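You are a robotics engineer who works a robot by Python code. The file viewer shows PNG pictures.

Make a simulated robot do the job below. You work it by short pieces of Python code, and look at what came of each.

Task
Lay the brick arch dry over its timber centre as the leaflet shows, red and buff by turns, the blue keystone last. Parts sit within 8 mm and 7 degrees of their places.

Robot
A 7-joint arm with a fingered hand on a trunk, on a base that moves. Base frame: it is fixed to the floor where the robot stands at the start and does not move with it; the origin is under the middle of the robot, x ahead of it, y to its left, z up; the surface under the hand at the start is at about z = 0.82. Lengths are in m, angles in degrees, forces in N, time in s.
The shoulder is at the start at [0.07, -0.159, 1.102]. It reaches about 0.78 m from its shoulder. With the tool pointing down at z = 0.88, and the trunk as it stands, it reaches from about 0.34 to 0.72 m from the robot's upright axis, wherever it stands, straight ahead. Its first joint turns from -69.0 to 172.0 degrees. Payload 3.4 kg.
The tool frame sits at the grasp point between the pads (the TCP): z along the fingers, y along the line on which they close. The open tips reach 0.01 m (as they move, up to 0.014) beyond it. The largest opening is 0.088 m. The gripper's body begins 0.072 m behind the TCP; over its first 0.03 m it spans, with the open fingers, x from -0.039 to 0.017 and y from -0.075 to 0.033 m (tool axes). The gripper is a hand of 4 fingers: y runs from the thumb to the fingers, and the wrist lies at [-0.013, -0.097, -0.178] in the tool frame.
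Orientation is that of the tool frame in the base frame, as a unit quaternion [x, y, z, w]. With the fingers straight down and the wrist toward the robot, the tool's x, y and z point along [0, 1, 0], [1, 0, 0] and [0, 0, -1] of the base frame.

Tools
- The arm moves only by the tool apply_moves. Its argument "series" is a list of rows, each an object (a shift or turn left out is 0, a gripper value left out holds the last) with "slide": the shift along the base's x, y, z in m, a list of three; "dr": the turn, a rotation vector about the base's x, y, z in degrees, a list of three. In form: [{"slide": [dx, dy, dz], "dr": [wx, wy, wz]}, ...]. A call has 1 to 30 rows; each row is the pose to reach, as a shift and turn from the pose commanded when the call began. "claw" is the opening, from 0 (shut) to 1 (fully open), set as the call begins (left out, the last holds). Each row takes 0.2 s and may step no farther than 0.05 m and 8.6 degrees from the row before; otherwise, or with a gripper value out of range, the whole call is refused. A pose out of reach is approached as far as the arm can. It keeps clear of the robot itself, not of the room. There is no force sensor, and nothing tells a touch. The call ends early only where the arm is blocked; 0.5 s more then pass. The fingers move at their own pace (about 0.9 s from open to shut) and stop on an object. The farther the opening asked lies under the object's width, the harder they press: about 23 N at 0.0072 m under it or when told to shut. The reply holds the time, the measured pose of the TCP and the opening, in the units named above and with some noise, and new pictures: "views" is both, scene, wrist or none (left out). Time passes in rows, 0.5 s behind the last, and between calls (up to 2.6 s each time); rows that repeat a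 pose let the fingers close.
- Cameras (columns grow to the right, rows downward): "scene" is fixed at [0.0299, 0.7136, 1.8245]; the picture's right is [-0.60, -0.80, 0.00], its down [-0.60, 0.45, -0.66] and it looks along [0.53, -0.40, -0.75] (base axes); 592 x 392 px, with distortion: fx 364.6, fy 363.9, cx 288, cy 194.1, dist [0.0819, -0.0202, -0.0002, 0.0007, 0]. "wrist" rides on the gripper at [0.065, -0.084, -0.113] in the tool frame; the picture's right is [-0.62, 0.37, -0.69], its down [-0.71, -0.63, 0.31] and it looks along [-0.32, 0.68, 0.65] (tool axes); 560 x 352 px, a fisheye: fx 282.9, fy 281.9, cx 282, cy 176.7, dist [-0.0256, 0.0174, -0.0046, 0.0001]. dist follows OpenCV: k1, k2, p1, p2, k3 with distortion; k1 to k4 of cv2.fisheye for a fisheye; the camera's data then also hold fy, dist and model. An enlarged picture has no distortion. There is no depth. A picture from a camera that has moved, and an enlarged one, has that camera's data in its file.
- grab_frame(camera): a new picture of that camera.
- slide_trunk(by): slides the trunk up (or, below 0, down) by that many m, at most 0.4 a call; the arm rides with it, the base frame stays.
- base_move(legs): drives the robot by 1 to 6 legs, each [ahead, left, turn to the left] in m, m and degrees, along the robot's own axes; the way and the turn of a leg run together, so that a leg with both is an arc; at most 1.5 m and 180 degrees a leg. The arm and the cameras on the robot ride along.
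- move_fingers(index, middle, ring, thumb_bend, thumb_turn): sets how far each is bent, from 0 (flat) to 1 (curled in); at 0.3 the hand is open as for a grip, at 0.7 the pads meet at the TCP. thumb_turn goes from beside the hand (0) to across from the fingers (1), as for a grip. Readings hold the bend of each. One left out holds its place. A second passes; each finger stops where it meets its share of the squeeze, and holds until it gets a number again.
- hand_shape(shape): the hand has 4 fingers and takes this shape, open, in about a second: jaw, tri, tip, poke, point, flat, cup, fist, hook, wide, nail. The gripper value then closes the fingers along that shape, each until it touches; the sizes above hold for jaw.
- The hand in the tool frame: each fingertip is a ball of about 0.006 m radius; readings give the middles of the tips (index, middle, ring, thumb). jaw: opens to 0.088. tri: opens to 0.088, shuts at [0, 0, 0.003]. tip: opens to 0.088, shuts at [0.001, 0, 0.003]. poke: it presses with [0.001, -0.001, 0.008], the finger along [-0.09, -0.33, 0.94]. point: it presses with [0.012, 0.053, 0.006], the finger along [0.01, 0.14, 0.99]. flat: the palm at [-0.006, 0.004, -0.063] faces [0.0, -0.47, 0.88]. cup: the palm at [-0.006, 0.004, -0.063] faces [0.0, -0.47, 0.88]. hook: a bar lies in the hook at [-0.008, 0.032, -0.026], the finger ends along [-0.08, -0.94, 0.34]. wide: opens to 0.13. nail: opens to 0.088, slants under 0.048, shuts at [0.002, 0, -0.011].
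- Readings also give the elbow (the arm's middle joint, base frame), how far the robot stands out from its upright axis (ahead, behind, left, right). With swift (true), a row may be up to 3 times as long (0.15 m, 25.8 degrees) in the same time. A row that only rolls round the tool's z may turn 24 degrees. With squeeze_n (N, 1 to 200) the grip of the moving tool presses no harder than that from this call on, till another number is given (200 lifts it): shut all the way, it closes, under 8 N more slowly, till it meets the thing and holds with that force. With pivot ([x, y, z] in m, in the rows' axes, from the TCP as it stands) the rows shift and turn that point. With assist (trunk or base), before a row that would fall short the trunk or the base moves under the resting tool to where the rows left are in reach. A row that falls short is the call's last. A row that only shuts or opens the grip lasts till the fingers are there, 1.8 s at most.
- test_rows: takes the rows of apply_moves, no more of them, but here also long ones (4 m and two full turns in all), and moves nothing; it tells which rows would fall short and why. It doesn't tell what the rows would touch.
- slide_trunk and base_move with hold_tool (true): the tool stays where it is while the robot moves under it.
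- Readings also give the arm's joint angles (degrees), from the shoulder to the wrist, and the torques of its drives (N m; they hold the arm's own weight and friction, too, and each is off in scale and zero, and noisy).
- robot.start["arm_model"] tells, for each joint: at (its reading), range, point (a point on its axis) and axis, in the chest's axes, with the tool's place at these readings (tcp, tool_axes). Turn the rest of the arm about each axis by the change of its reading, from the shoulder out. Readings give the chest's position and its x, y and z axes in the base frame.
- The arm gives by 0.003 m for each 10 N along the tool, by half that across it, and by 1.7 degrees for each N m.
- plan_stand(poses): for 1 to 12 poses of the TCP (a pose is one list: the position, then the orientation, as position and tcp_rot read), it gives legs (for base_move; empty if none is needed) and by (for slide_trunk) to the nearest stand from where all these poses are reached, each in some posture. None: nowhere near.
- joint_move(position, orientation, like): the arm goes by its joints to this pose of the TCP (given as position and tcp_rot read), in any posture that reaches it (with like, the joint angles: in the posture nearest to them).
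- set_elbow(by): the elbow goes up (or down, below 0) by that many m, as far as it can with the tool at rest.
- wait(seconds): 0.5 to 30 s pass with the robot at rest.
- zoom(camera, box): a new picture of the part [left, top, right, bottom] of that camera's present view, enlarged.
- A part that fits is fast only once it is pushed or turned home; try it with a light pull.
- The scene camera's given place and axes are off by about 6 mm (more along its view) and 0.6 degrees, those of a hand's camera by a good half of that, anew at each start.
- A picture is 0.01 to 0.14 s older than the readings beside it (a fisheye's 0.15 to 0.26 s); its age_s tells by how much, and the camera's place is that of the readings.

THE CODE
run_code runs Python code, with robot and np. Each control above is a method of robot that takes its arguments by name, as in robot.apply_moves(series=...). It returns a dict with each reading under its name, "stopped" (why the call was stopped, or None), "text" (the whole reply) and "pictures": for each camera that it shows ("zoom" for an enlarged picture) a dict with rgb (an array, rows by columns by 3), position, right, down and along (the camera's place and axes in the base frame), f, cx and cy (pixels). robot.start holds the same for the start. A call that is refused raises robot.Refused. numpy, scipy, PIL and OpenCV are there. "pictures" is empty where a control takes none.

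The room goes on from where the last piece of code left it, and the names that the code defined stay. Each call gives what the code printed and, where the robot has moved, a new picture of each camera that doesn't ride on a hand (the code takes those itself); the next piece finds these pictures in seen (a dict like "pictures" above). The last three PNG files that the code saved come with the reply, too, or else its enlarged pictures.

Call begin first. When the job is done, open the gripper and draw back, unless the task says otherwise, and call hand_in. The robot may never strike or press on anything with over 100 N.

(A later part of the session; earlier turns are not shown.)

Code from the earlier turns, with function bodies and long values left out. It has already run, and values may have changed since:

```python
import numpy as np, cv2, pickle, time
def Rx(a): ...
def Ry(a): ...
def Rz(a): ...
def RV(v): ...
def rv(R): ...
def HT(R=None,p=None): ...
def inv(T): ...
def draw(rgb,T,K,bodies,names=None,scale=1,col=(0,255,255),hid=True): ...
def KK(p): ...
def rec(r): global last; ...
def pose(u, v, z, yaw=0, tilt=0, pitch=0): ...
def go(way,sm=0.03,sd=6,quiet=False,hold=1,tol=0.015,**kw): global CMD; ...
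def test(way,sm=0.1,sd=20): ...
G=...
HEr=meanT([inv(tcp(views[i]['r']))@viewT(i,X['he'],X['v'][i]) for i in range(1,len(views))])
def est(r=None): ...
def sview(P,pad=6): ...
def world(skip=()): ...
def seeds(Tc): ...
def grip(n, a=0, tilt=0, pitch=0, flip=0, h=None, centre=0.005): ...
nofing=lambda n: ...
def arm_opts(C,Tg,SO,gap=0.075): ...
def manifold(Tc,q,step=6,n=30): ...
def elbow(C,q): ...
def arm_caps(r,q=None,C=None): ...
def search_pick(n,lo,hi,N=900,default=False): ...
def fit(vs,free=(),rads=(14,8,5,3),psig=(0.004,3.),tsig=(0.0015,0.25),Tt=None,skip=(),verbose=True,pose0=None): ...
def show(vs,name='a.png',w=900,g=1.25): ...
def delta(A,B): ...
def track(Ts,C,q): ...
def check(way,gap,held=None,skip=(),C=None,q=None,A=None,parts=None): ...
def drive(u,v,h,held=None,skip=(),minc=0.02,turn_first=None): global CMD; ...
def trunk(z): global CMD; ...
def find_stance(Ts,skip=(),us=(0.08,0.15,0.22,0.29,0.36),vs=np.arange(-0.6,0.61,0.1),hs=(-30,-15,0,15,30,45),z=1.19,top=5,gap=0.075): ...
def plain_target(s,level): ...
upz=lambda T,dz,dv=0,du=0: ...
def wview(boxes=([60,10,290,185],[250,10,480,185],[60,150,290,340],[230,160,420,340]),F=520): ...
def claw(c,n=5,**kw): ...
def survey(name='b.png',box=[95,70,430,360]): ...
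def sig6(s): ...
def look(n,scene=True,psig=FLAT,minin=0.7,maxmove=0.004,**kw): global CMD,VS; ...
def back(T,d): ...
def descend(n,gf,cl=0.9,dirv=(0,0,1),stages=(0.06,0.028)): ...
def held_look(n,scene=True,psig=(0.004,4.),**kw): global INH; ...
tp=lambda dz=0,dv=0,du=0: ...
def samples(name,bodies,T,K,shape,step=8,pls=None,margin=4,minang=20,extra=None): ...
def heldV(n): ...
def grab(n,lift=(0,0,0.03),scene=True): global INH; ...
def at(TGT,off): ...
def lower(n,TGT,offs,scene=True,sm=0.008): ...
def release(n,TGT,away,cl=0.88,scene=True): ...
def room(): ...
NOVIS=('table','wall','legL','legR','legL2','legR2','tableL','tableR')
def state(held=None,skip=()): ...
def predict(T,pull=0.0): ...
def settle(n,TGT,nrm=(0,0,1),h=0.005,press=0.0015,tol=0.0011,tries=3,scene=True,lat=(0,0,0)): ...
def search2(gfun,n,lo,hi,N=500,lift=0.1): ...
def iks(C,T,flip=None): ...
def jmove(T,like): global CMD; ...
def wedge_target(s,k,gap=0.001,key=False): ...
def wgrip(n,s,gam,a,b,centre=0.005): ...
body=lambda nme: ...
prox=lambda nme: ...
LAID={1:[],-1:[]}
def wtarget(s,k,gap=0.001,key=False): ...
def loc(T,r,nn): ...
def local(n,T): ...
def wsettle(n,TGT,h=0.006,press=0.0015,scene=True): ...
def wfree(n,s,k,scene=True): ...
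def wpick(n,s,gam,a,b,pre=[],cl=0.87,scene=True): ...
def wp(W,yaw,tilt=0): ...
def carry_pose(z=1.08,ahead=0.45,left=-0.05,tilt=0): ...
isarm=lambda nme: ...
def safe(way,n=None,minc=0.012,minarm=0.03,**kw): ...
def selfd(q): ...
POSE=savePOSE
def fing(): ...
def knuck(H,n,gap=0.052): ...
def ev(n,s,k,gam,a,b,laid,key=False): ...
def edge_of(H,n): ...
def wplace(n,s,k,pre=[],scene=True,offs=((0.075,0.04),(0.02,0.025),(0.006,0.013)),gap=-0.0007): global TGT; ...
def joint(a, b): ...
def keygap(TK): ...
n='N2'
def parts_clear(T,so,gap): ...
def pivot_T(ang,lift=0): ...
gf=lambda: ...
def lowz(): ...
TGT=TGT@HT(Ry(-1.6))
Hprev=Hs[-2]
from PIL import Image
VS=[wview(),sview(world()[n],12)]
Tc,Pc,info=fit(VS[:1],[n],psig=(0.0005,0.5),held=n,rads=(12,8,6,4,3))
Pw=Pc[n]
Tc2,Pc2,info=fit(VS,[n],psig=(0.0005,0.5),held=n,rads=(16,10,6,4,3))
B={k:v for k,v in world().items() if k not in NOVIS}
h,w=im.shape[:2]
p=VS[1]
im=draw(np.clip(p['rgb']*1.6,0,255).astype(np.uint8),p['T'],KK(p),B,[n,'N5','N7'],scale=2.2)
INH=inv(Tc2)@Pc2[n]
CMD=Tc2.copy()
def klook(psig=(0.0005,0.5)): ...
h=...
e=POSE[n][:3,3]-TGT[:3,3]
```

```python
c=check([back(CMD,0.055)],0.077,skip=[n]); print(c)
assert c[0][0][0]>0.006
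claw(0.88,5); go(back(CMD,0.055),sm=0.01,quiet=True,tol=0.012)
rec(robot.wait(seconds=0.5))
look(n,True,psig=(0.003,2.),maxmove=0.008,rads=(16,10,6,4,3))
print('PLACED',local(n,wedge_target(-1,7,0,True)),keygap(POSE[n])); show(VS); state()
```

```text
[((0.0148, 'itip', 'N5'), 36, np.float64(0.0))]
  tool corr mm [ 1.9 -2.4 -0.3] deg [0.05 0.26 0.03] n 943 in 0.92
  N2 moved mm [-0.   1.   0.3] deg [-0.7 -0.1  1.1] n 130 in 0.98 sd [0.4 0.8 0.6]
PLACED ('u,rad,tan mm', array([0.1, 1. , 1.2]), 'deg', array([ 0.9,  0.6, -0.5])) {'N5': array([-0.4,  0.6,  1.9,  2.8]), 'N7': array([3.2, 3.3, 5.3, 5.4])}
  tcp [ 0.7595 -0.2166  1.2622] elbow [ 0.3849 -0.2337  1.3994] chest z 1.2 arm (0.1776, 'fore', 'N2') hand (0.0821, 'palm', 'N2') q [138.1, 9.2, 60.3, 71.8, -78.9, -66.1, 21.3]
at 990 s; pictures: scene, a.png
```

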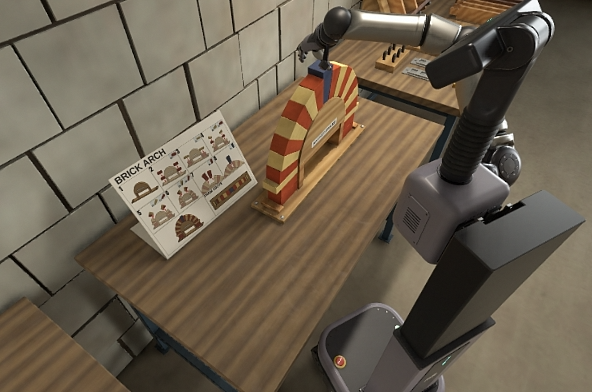

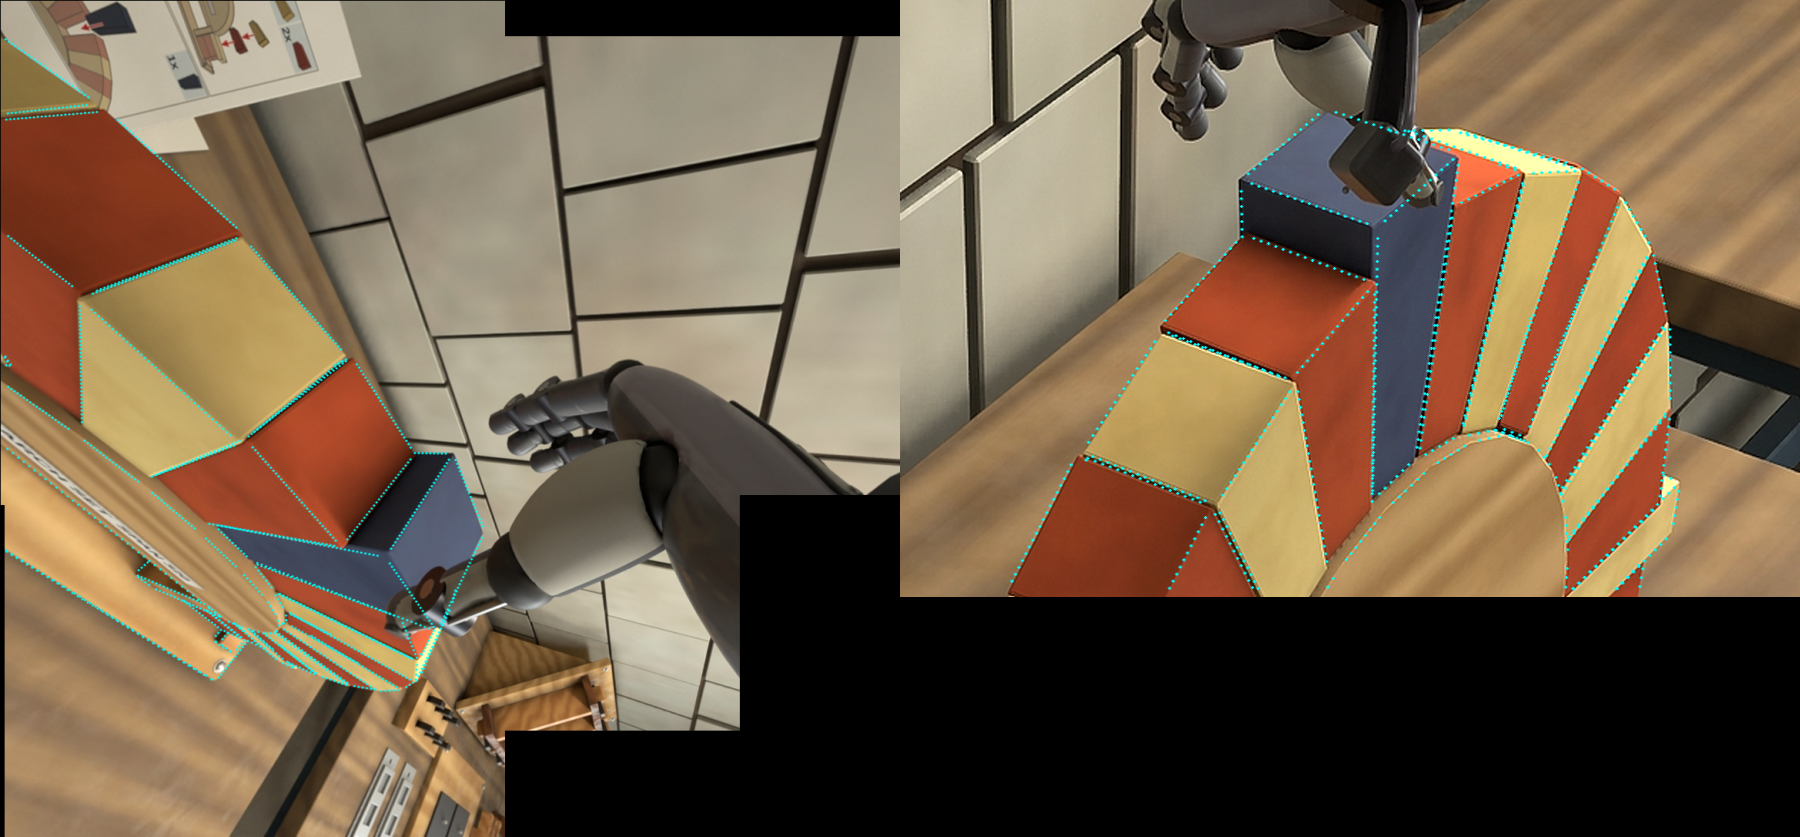

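```python
safe([upz(back(CMD,0.01),0.035),upz(back(CMD,0.01),0.035,0,-0.16),carry_pose(1.22,0.39,0.0)])
drive(0.06,-0.08,-10)
# aim the wrist camera at the arch from the front
def aim(T,tgt):
    C=T@HEr; d=np.array(tgt)-C[:3,3]; d/=np.linalg.norm(d)
    want=C[:3,:3]@np.array([-0.30,-0.22,1.]); want/=np.linalg.norm(want)
    w=np.cross(want,d); ang=np.degrees(np.arctan2(np.linalg.norm(w),want@d))
    R=RV(w/np.linalg.norm(w)*ang); return HT(R@T[:3,:3],T[:3,3])
T=pose(0.47,-0.27,1.10,0,40)
for i in range(3): T=aim(T,[0.76,-0.254,1.03])
print(T.round(3),(T@HEr).round(3)); print(test([T])['text'])
safe([T]); rec(robot.wait(seconds=1.0))
VS=[wview(),sview(np.vstack([world()[k] for k in POSE]),12)]
Tc,Pc,info=fit(VS,[]); show(VS)
```

```text
path min (0.0318, 'itip', 'N2') arm (0.1885, 'fore', 'N2') q [155.3, 31.6, 67.4, 121.5, -72.6, -72.9, 82.9]
base [  0.0651  -0.0824 -10.1   ] sweep (0.1185, 'idist', 'N3')
[[ 0.297  0.82   0.49   0.47 ]
 [ 0.831 -0.474  0.289 -0.27 ]
 [ 0.47   0.321 -0.822  1.1  ]
 [ 0.     0.     0.     1.   ]] [[-0.223 -0.58   0.783  0.361]
 [-0.889 -0.208 -0.407 -0.209]
 [ 0.399 -0.787 -0.47   1.196]
 [ 0.     0.     0.     1.   ]]
would fall short: row 2 (row 2: joint 4 at its end (1 is at the shoulder); short by 0.075 m and 15.0 degrees; the last pose is in reach with the trunk moved by -0.15 m; with assist the robot looks for a place from which the rows are in reach)
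fingertips at the last pose, as now bent (base frame): [[0.575, -0.107, 1.114], [0.574, -0.12, 1.108], [0.573, -0.133, 1.104], [0.49, -0.095, 1.083]]
would fall short: row 2 (row 2: joint 4 at its end (1 is at the shoulder); short by 0.075 m and 15.0 degrees; the last pose is in reach with the trunk moved by -0.15 m; with assist the robot looks for a place from which the rows are in reach)
fingertips at the last pose, as now bent (base frame): [[0.575, -0.107, 1.114], [0.574, -0.12, 1.108], [0.573, -0.133, 1.104], [0.49, -0.095, 1.083]]
Traceback (most recent call last):
  File "code131", line 12, in <module>
    safe([T]); rec(robot.wait(seconds=1.0))
    ~~~~^^^^^
Stop: reach
at 998 s; pictures: scene
```

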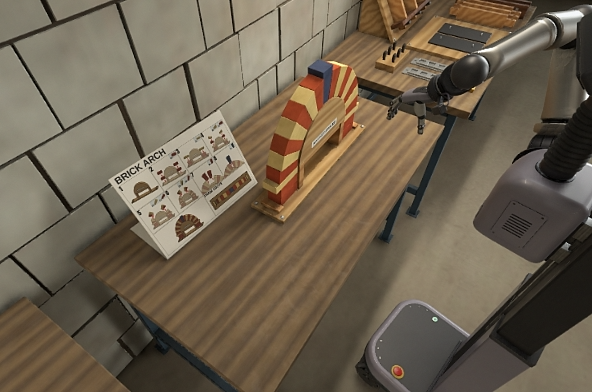

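```python
drive(-0.03,0.02,-15)
T=pose(0.47,-0.27,1.10,0,40)
for i in range(3): T=aim(T,[0.76,-0.254,1.03])
tx=test([T])['text']; print(tx)
if not tx.startswith('every'):
    T=pose(0.49,-0.30,1.10,0,40)
safe([T]); rec(robot.wait(seconds=1.0))
VS=[wview(),sview(np.vstack([world()[k] for k in POSE]),12)]
Tc,Pc,info=fit(VS,[]); show(VS)
```

```text
base [ -0.0275   0.0196 -14.7   ] sweep (0.2, '', '')
every row is in reach
fingertips at the last pose, as now bent (base frame): [[0.576, -0.109, 1.114], [0.575, -0.121, 1.107], [0.574, -0.135, 1.103], [0.491, -0.097, 1.083]]
 path min (0.2, '', '') arm (0.2, '', '') q [132.8, 65.2, 43.4, 121.0, -140.1, -36.5, 106.6]
  tool corr mm [ 2.2 -2.2  2. ] deg [-0.03 -0.02 -0.03] n 1437 in 0.86
at 1003 s; pictures: scene, a.png
```

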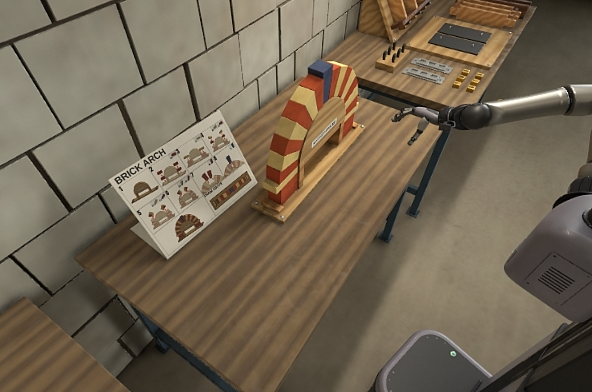

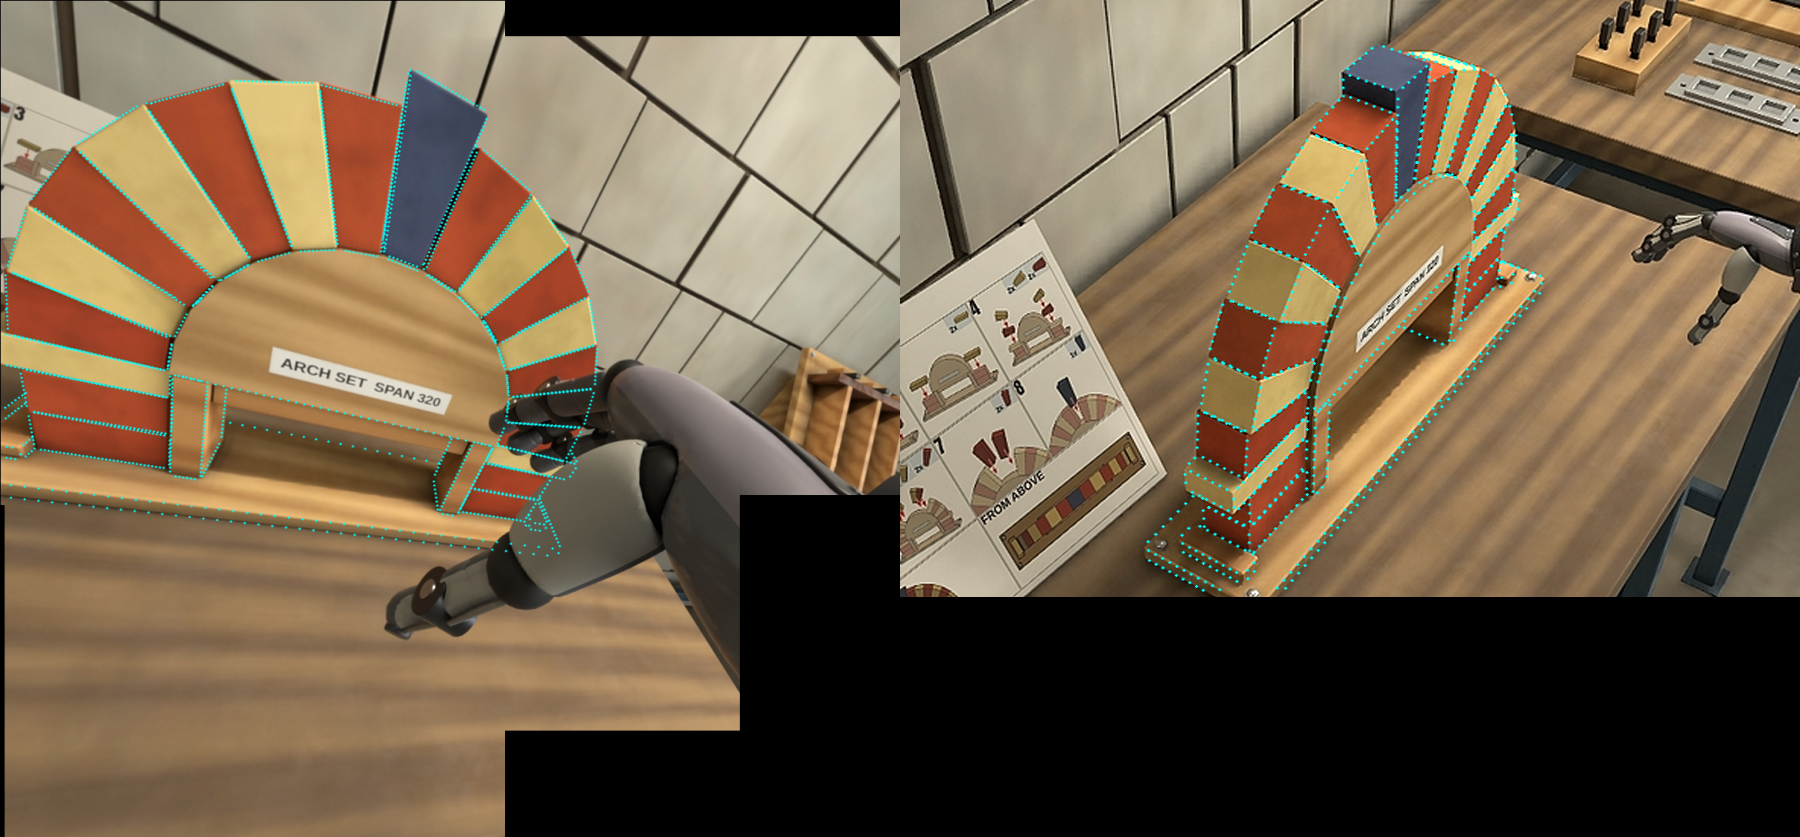

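```python
TARG={}
for s in (1,-1):
    for k,nm in enumerate(LAID[s]): TARG[nm]=wedge_target(s,k,0)
TARG['N2']=wedge_target(-1,7,0,True)
def off_plain(nm):
    s=1 if POSE[nm][1,3]>G['cv'] else -1
    c=[plain_target(s,l) for l in (0,1,2)]
    return min(c,key=lambda T:np.linalg.norm(T[:3,3]-POSE[nm][:3,3]))
for nm in ('P1','P2','P3','P4','I1','I2'): TARG[nm]=off_plain(nm)
def angsym(A,B):
    return min(np.linalg.norm(rv((A[:3,:3]@S)@B[:3,:3].T)) for S in (np.eye(3),Rz(180),Rx(180),Ry(180)))
def report(Pc,info):
    for nm in TARG:
        d=(Pc[nm][:3,3]-TARG[nm][:3,3])*1e3
        print(nm,'off mm',d.round(1),'|%.1f|'%np.linalg.norm(d),'deg %.1f'%angsym(Pc[nm],TARG[nm]),'since laid mm %.1f'%(np.linalg.norm(Pc[nm][:3,3]-POSE[nm][:3,3])*1e3),info[nm])
Tc,Pc,info=fit(VS,list(TARG),psig=(0.002,1.5),rads=(8,6,4,3),verbose=False); report(Pc,info)
z=robot.zoom(camera='scene',box=[100,105,265,265])['pictures']['zoom']
Image.fromarray(z['rgb']).resize((1000,int(1000*z['rgb'].shape[0]/z['rgb'].shape[1])),Image.LANCZOS).save('b.png')
```

```text
F1 off mm [1.  2.7 0.2] |2.9| deg 1.4 since laid mm 1.5 (95, 0.9263157894736842)
F3 off mm [-0.1  1.3 -1.3] |1.9| deg 1.6 since laid mm 0.8 (106, 0.8867924528301887)
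N1 off mm [-0.8  0.5 -1.5] |1.7| deg 1.2 since laid mm 0.3 (114, 0.9649122807017544)
F2 off mm [-0.9  1.2 -1.9] |2.4| deg 1.4 since laid mm 0.9 (106, 1.0)
N4 off mm [-0.6  1.  -2.2] |2.5| deg 0.9 since laid mm 0.7 (110, 0.9454545454545454)
N3 off mm [-2.7  2.1 -1.7] |3.8| deg 0.6 since laid mm 1.0 (108, 0.9722222222222222)
N5 off mm [-1.   1.6 -1.3] |2.3| deg 1.3 since laid mm 1.2 (100, 0.99)
F7 off mm [-0.4 -0.2  0.2] |0.5| deg 1.3 since laid mm 0.4 (15, 0.9333333333333333)
F8 off mm [-0.7 -0.4  0.4] |0.9| deg 1.4 since laid mm 0.6 (14, 1.0)
F4 off mm [ 0.4 -1.4 -0.9] |1.7| deg 1.0 since laid mm 0.4 (24, 1.0)
F6 off mm [ 0.  -0.6 -1.6] |1.7| deg 2.0 since laid mm 1.0 (66, 0.9848484848484849)
F5 off mm [ 1.  -0.9 -1.5] |2.0| deg 1.8 since laid mm 1.2 (67, 0.9850746268656716)
N6 off mm [-0.2 -1.7 -1.1] |2.1| deg 0.8 since laid mm 0.4 (84, 0.9880952380952381)
N7 off mm [ 0.8 -2.8 -2. ] |3.5| deg 2.9 since laid mm 1.6 (80, 0.975)
N2 off mm [ 0.7  1.9 -0.3] |2.0| deg 1.5 since laid mm 1.7 (142, 0.8169014084507042)
P1 off mm [ 1.  -0.4 -0.4] |1.2| deg 0.4 since laid mm 0.8 (34, 0.8529411764705882)
P2 off mm [ 1.2 -0.9 -0.2] |1.6| deg 2.5 since laid mm 0.7 (80, 0.85)
P3 off mm [ 1.1 -0.5  2.1] |2.4| deg 0.2 since laid mm 0.6 (85, 0.8470588235294118)
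P4 off mm [0.5 0.3 0.7] |0.9| deg 1.4 since laid mm 0.8 (33, 0.8787878787878788)
I1 off mm [0.7 0.8 2. ] |2.2| deg 2.0 since laid mm 0.6 (97, 0.979381443298969)
I2 off mm [ 0.2 -0.6  2.3] |2.4| deg 0.9 since laid mm 0.2 (24, 0.9166666666666666)
at 1003 s; pictures: b.png
```

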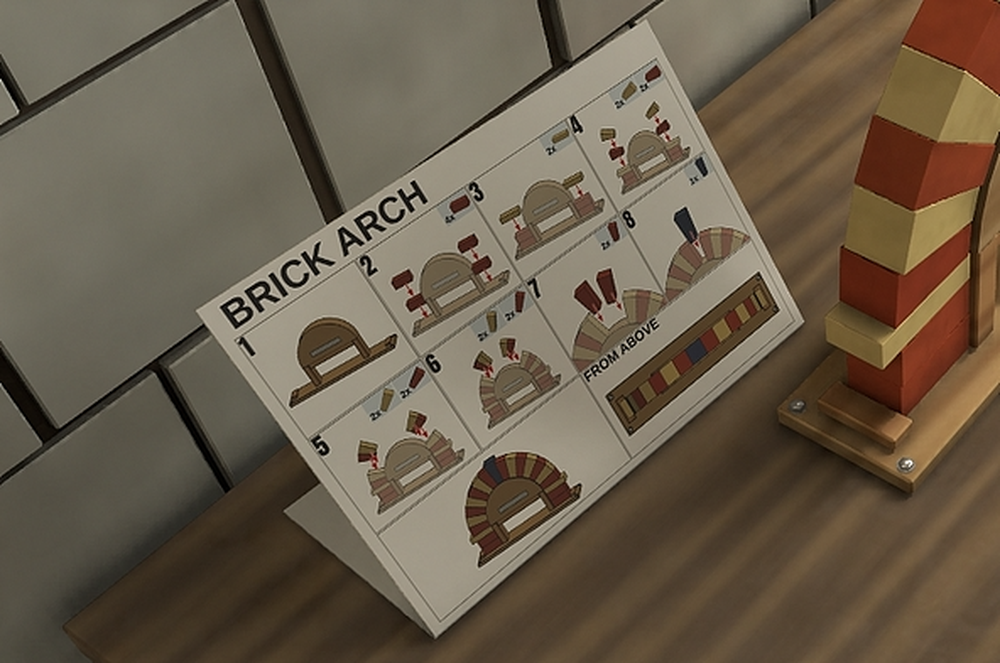

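```python
T=pose(0.48,-0.36,1.08,0,40)
for i in range(3): T=aim(T,[0.76,-0.40,0.99])
tx=test([T])['text']; print(tx[:60])
if tx.startswith('every'): safe([T])
rec(robot.wait(seconds=5.0))
VS=[wview(),sview(np.vstack([world()[k] for k in POSE]),12)]
Tc,_,_=fit(VS,[])
Tc,Pc,info=fit(VS,list(TARG),psig=(0.002,1.5),rads=(8,6,4,3),verbose=False,Tt=Tc); report(Pc,info)
Image.fromarray(np.clip(VS[0]['rgb']*1.2,0,255).astype(np.uint8)).save('a.png'); state(); fing()
```

```text
every row is in reach
fingertips at the last pose, as now be
 path min (0.2, '', '') arm (0.2, '', '') q [132.5, 64.4, 39.4, 111.2, -138.1, -38.4, 100.4]
  tool corr mm [ 1.  -1.2  0.7] deg [-0.06  0.04 -0.14] n 890 in 0.87
F1 off mm [ 1.4  2.2 -0.8] |2.7| deg 0.8 since laid mm 1.0 (26, 1.0)
F3 off mm [-0.   1.4 -1.2] |1.9| deg 1.6 since laid mm 0.8 (28, 1.0)
N1 off mm [-0.9  0.5 -1.5] |1.8| deg 1.5 since laid mm 0.4 (28, 0.9285714285714286)
F2 off mm [-0.7  1.5 -1.3] |2.1| deg 1.1 since laid mm 0.6 (28, 0.9642857142857143)
N4 off mm [-0.6  0.5 -2.2] |2.3| deg 0.8 since laid mm 0.7 (38, 0.9473684210526315)
N3 off mm [-1.6  0.4 -3.2] |3.6| deg 0.6 since laid mm 1.6 (50, 1.0)
N5 off mm [-0.9  0.8 -2.8] |3.1| deg 1.0 since laid mm 0.7 (56, 0.9107142857142857)
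F7 off mm [-0.3  0.1  0.5] |0.6| deg 1.4 since laid mm 0.8 (49, 0.9795918367346939)
F8 off mm [-0.9 -0.5 -0.5] |1.1| deg 2.0 since laid mm 0.6 (57, 0.9824561403508771)
F4 off mm [ 1.  -0.9 -1. ] |1.7| deg 0.8 since laid mm 1.0 (61, 1.0)
F6 off mm [-0.1 -0.6 -1.5] |1.6| deg 2.0 since laid mm 0.9 (76, 1.0)
F5 off mm [ 0.8 -0.9 -1.4] |1.8| deg 1.7 since laid mm 1.1 (80, 0.9625)
N6 off mm [-0.3 -1.7 -1.1] |2.1| deg 0.9 since laid mm 0.4 (107, 0.9906542056074766)
N7 off mm [ 0.6 -2.8 -2. ] |3.5| deg 2.3 since laid mm 1.6 (89, 0.9550561797752809)
N2 off mm [ 0.5  1.2 -0. ] |1.3| deg 0.7 since laid mm 1.2 (70, 0.9571428571428572)
P1 off mm [ 1.  -0.4 -0.3] |1.1| deg 0.5 since laid mm 0.9 (46, 0.8913043478260869)
P2 off mm [ 0.8 -0.7 -0. ] |1.1| deg 0.6 since laid mm 0.5 (22, 0.7272727272727273)
P3 off mm [ 1.1 -0.7  1.6] |2.0| deg 1.1 since laid mm 0.3 (21, 0.6666666666666666)
P4 off mm [0.6 0.6 0.5] |1.0| deg 1.9 since laid mm 0.5 (48, 0.875)
I1 off mm [0.9 1.  2.1] |2.5| deg 0.8 since laid mm 0.8 (31, 0.9354838709677419)
I2 off mm [-0.  -1.4  2.6] |2.9| deg 1.1 since laid mm 0.9 (57, 0.9298245614035088)
  tcp [ 0.4819 -0.3599  1.0782] elbow [ 0.0485 -0.419   1.2746] chest z 1.198 arm (0.2, '', '') hand (0.2, '', '') q [132.5, 64.4, 39.4, 111.2, -138.2, -38.4, 100.4]
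1009.8 0.0765 [0.35, 0.34, 0.35, 0.35, 0.98] [0.0449, 0.0448, 0.0453, -0.0461] [0.0032, 0.0025, -0.0007, 0.002] [8.23, -4.6, 5.45, -1.57, -0.29, 0.18, -0.07]
at 1010 s; pictures: scene, a.png
```

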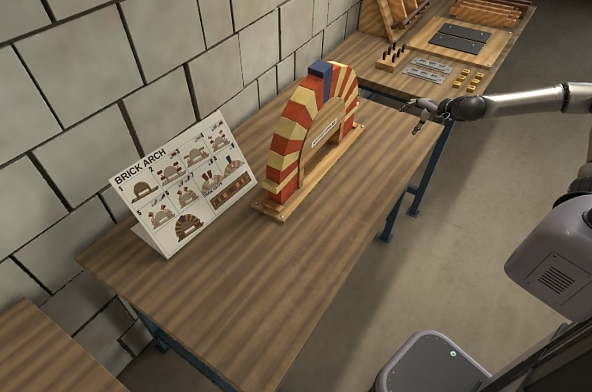

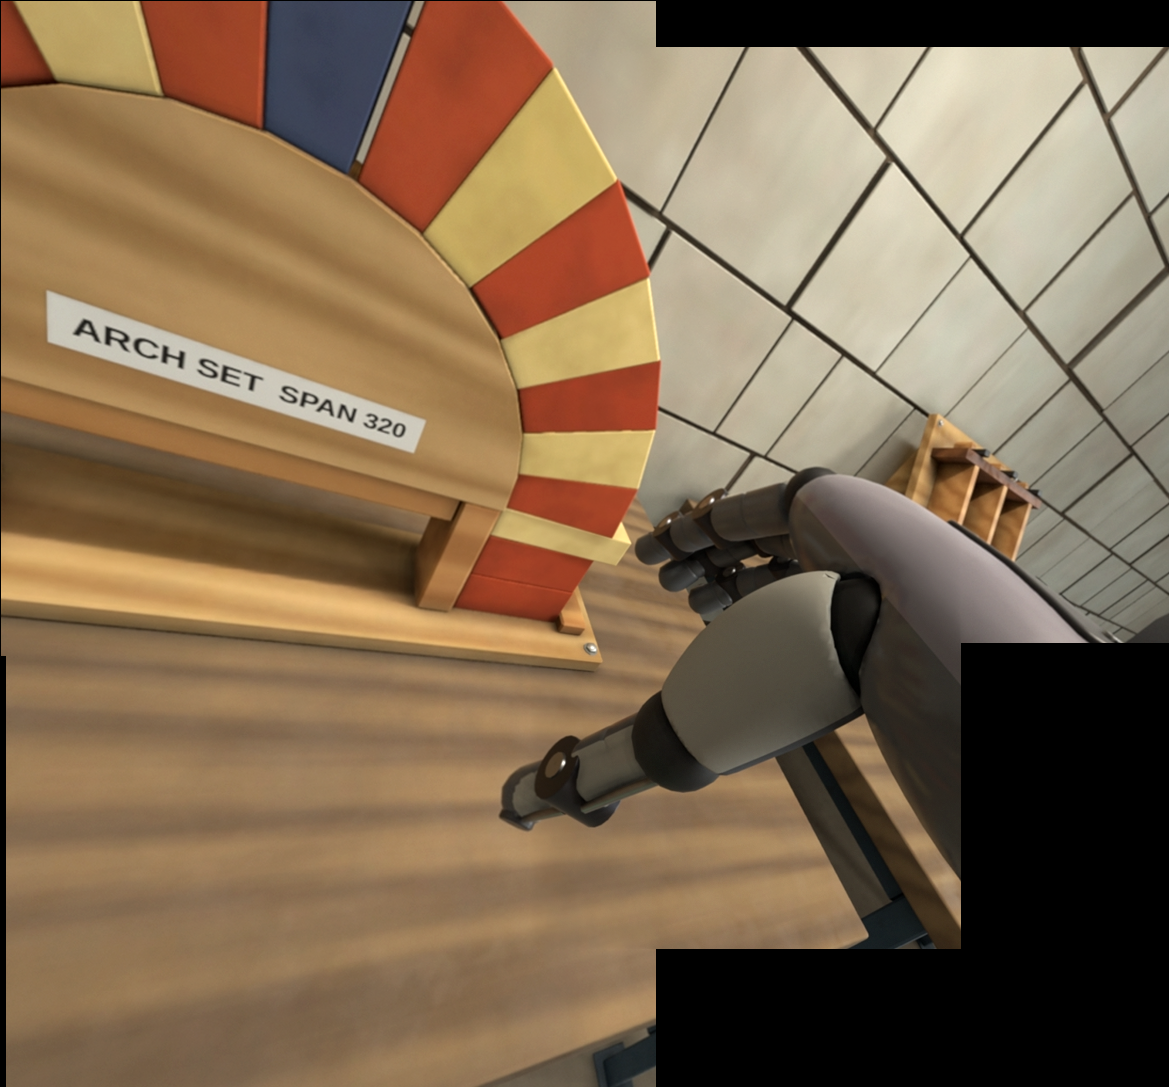

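Request:
hand_in()

```text
Handed in.
```

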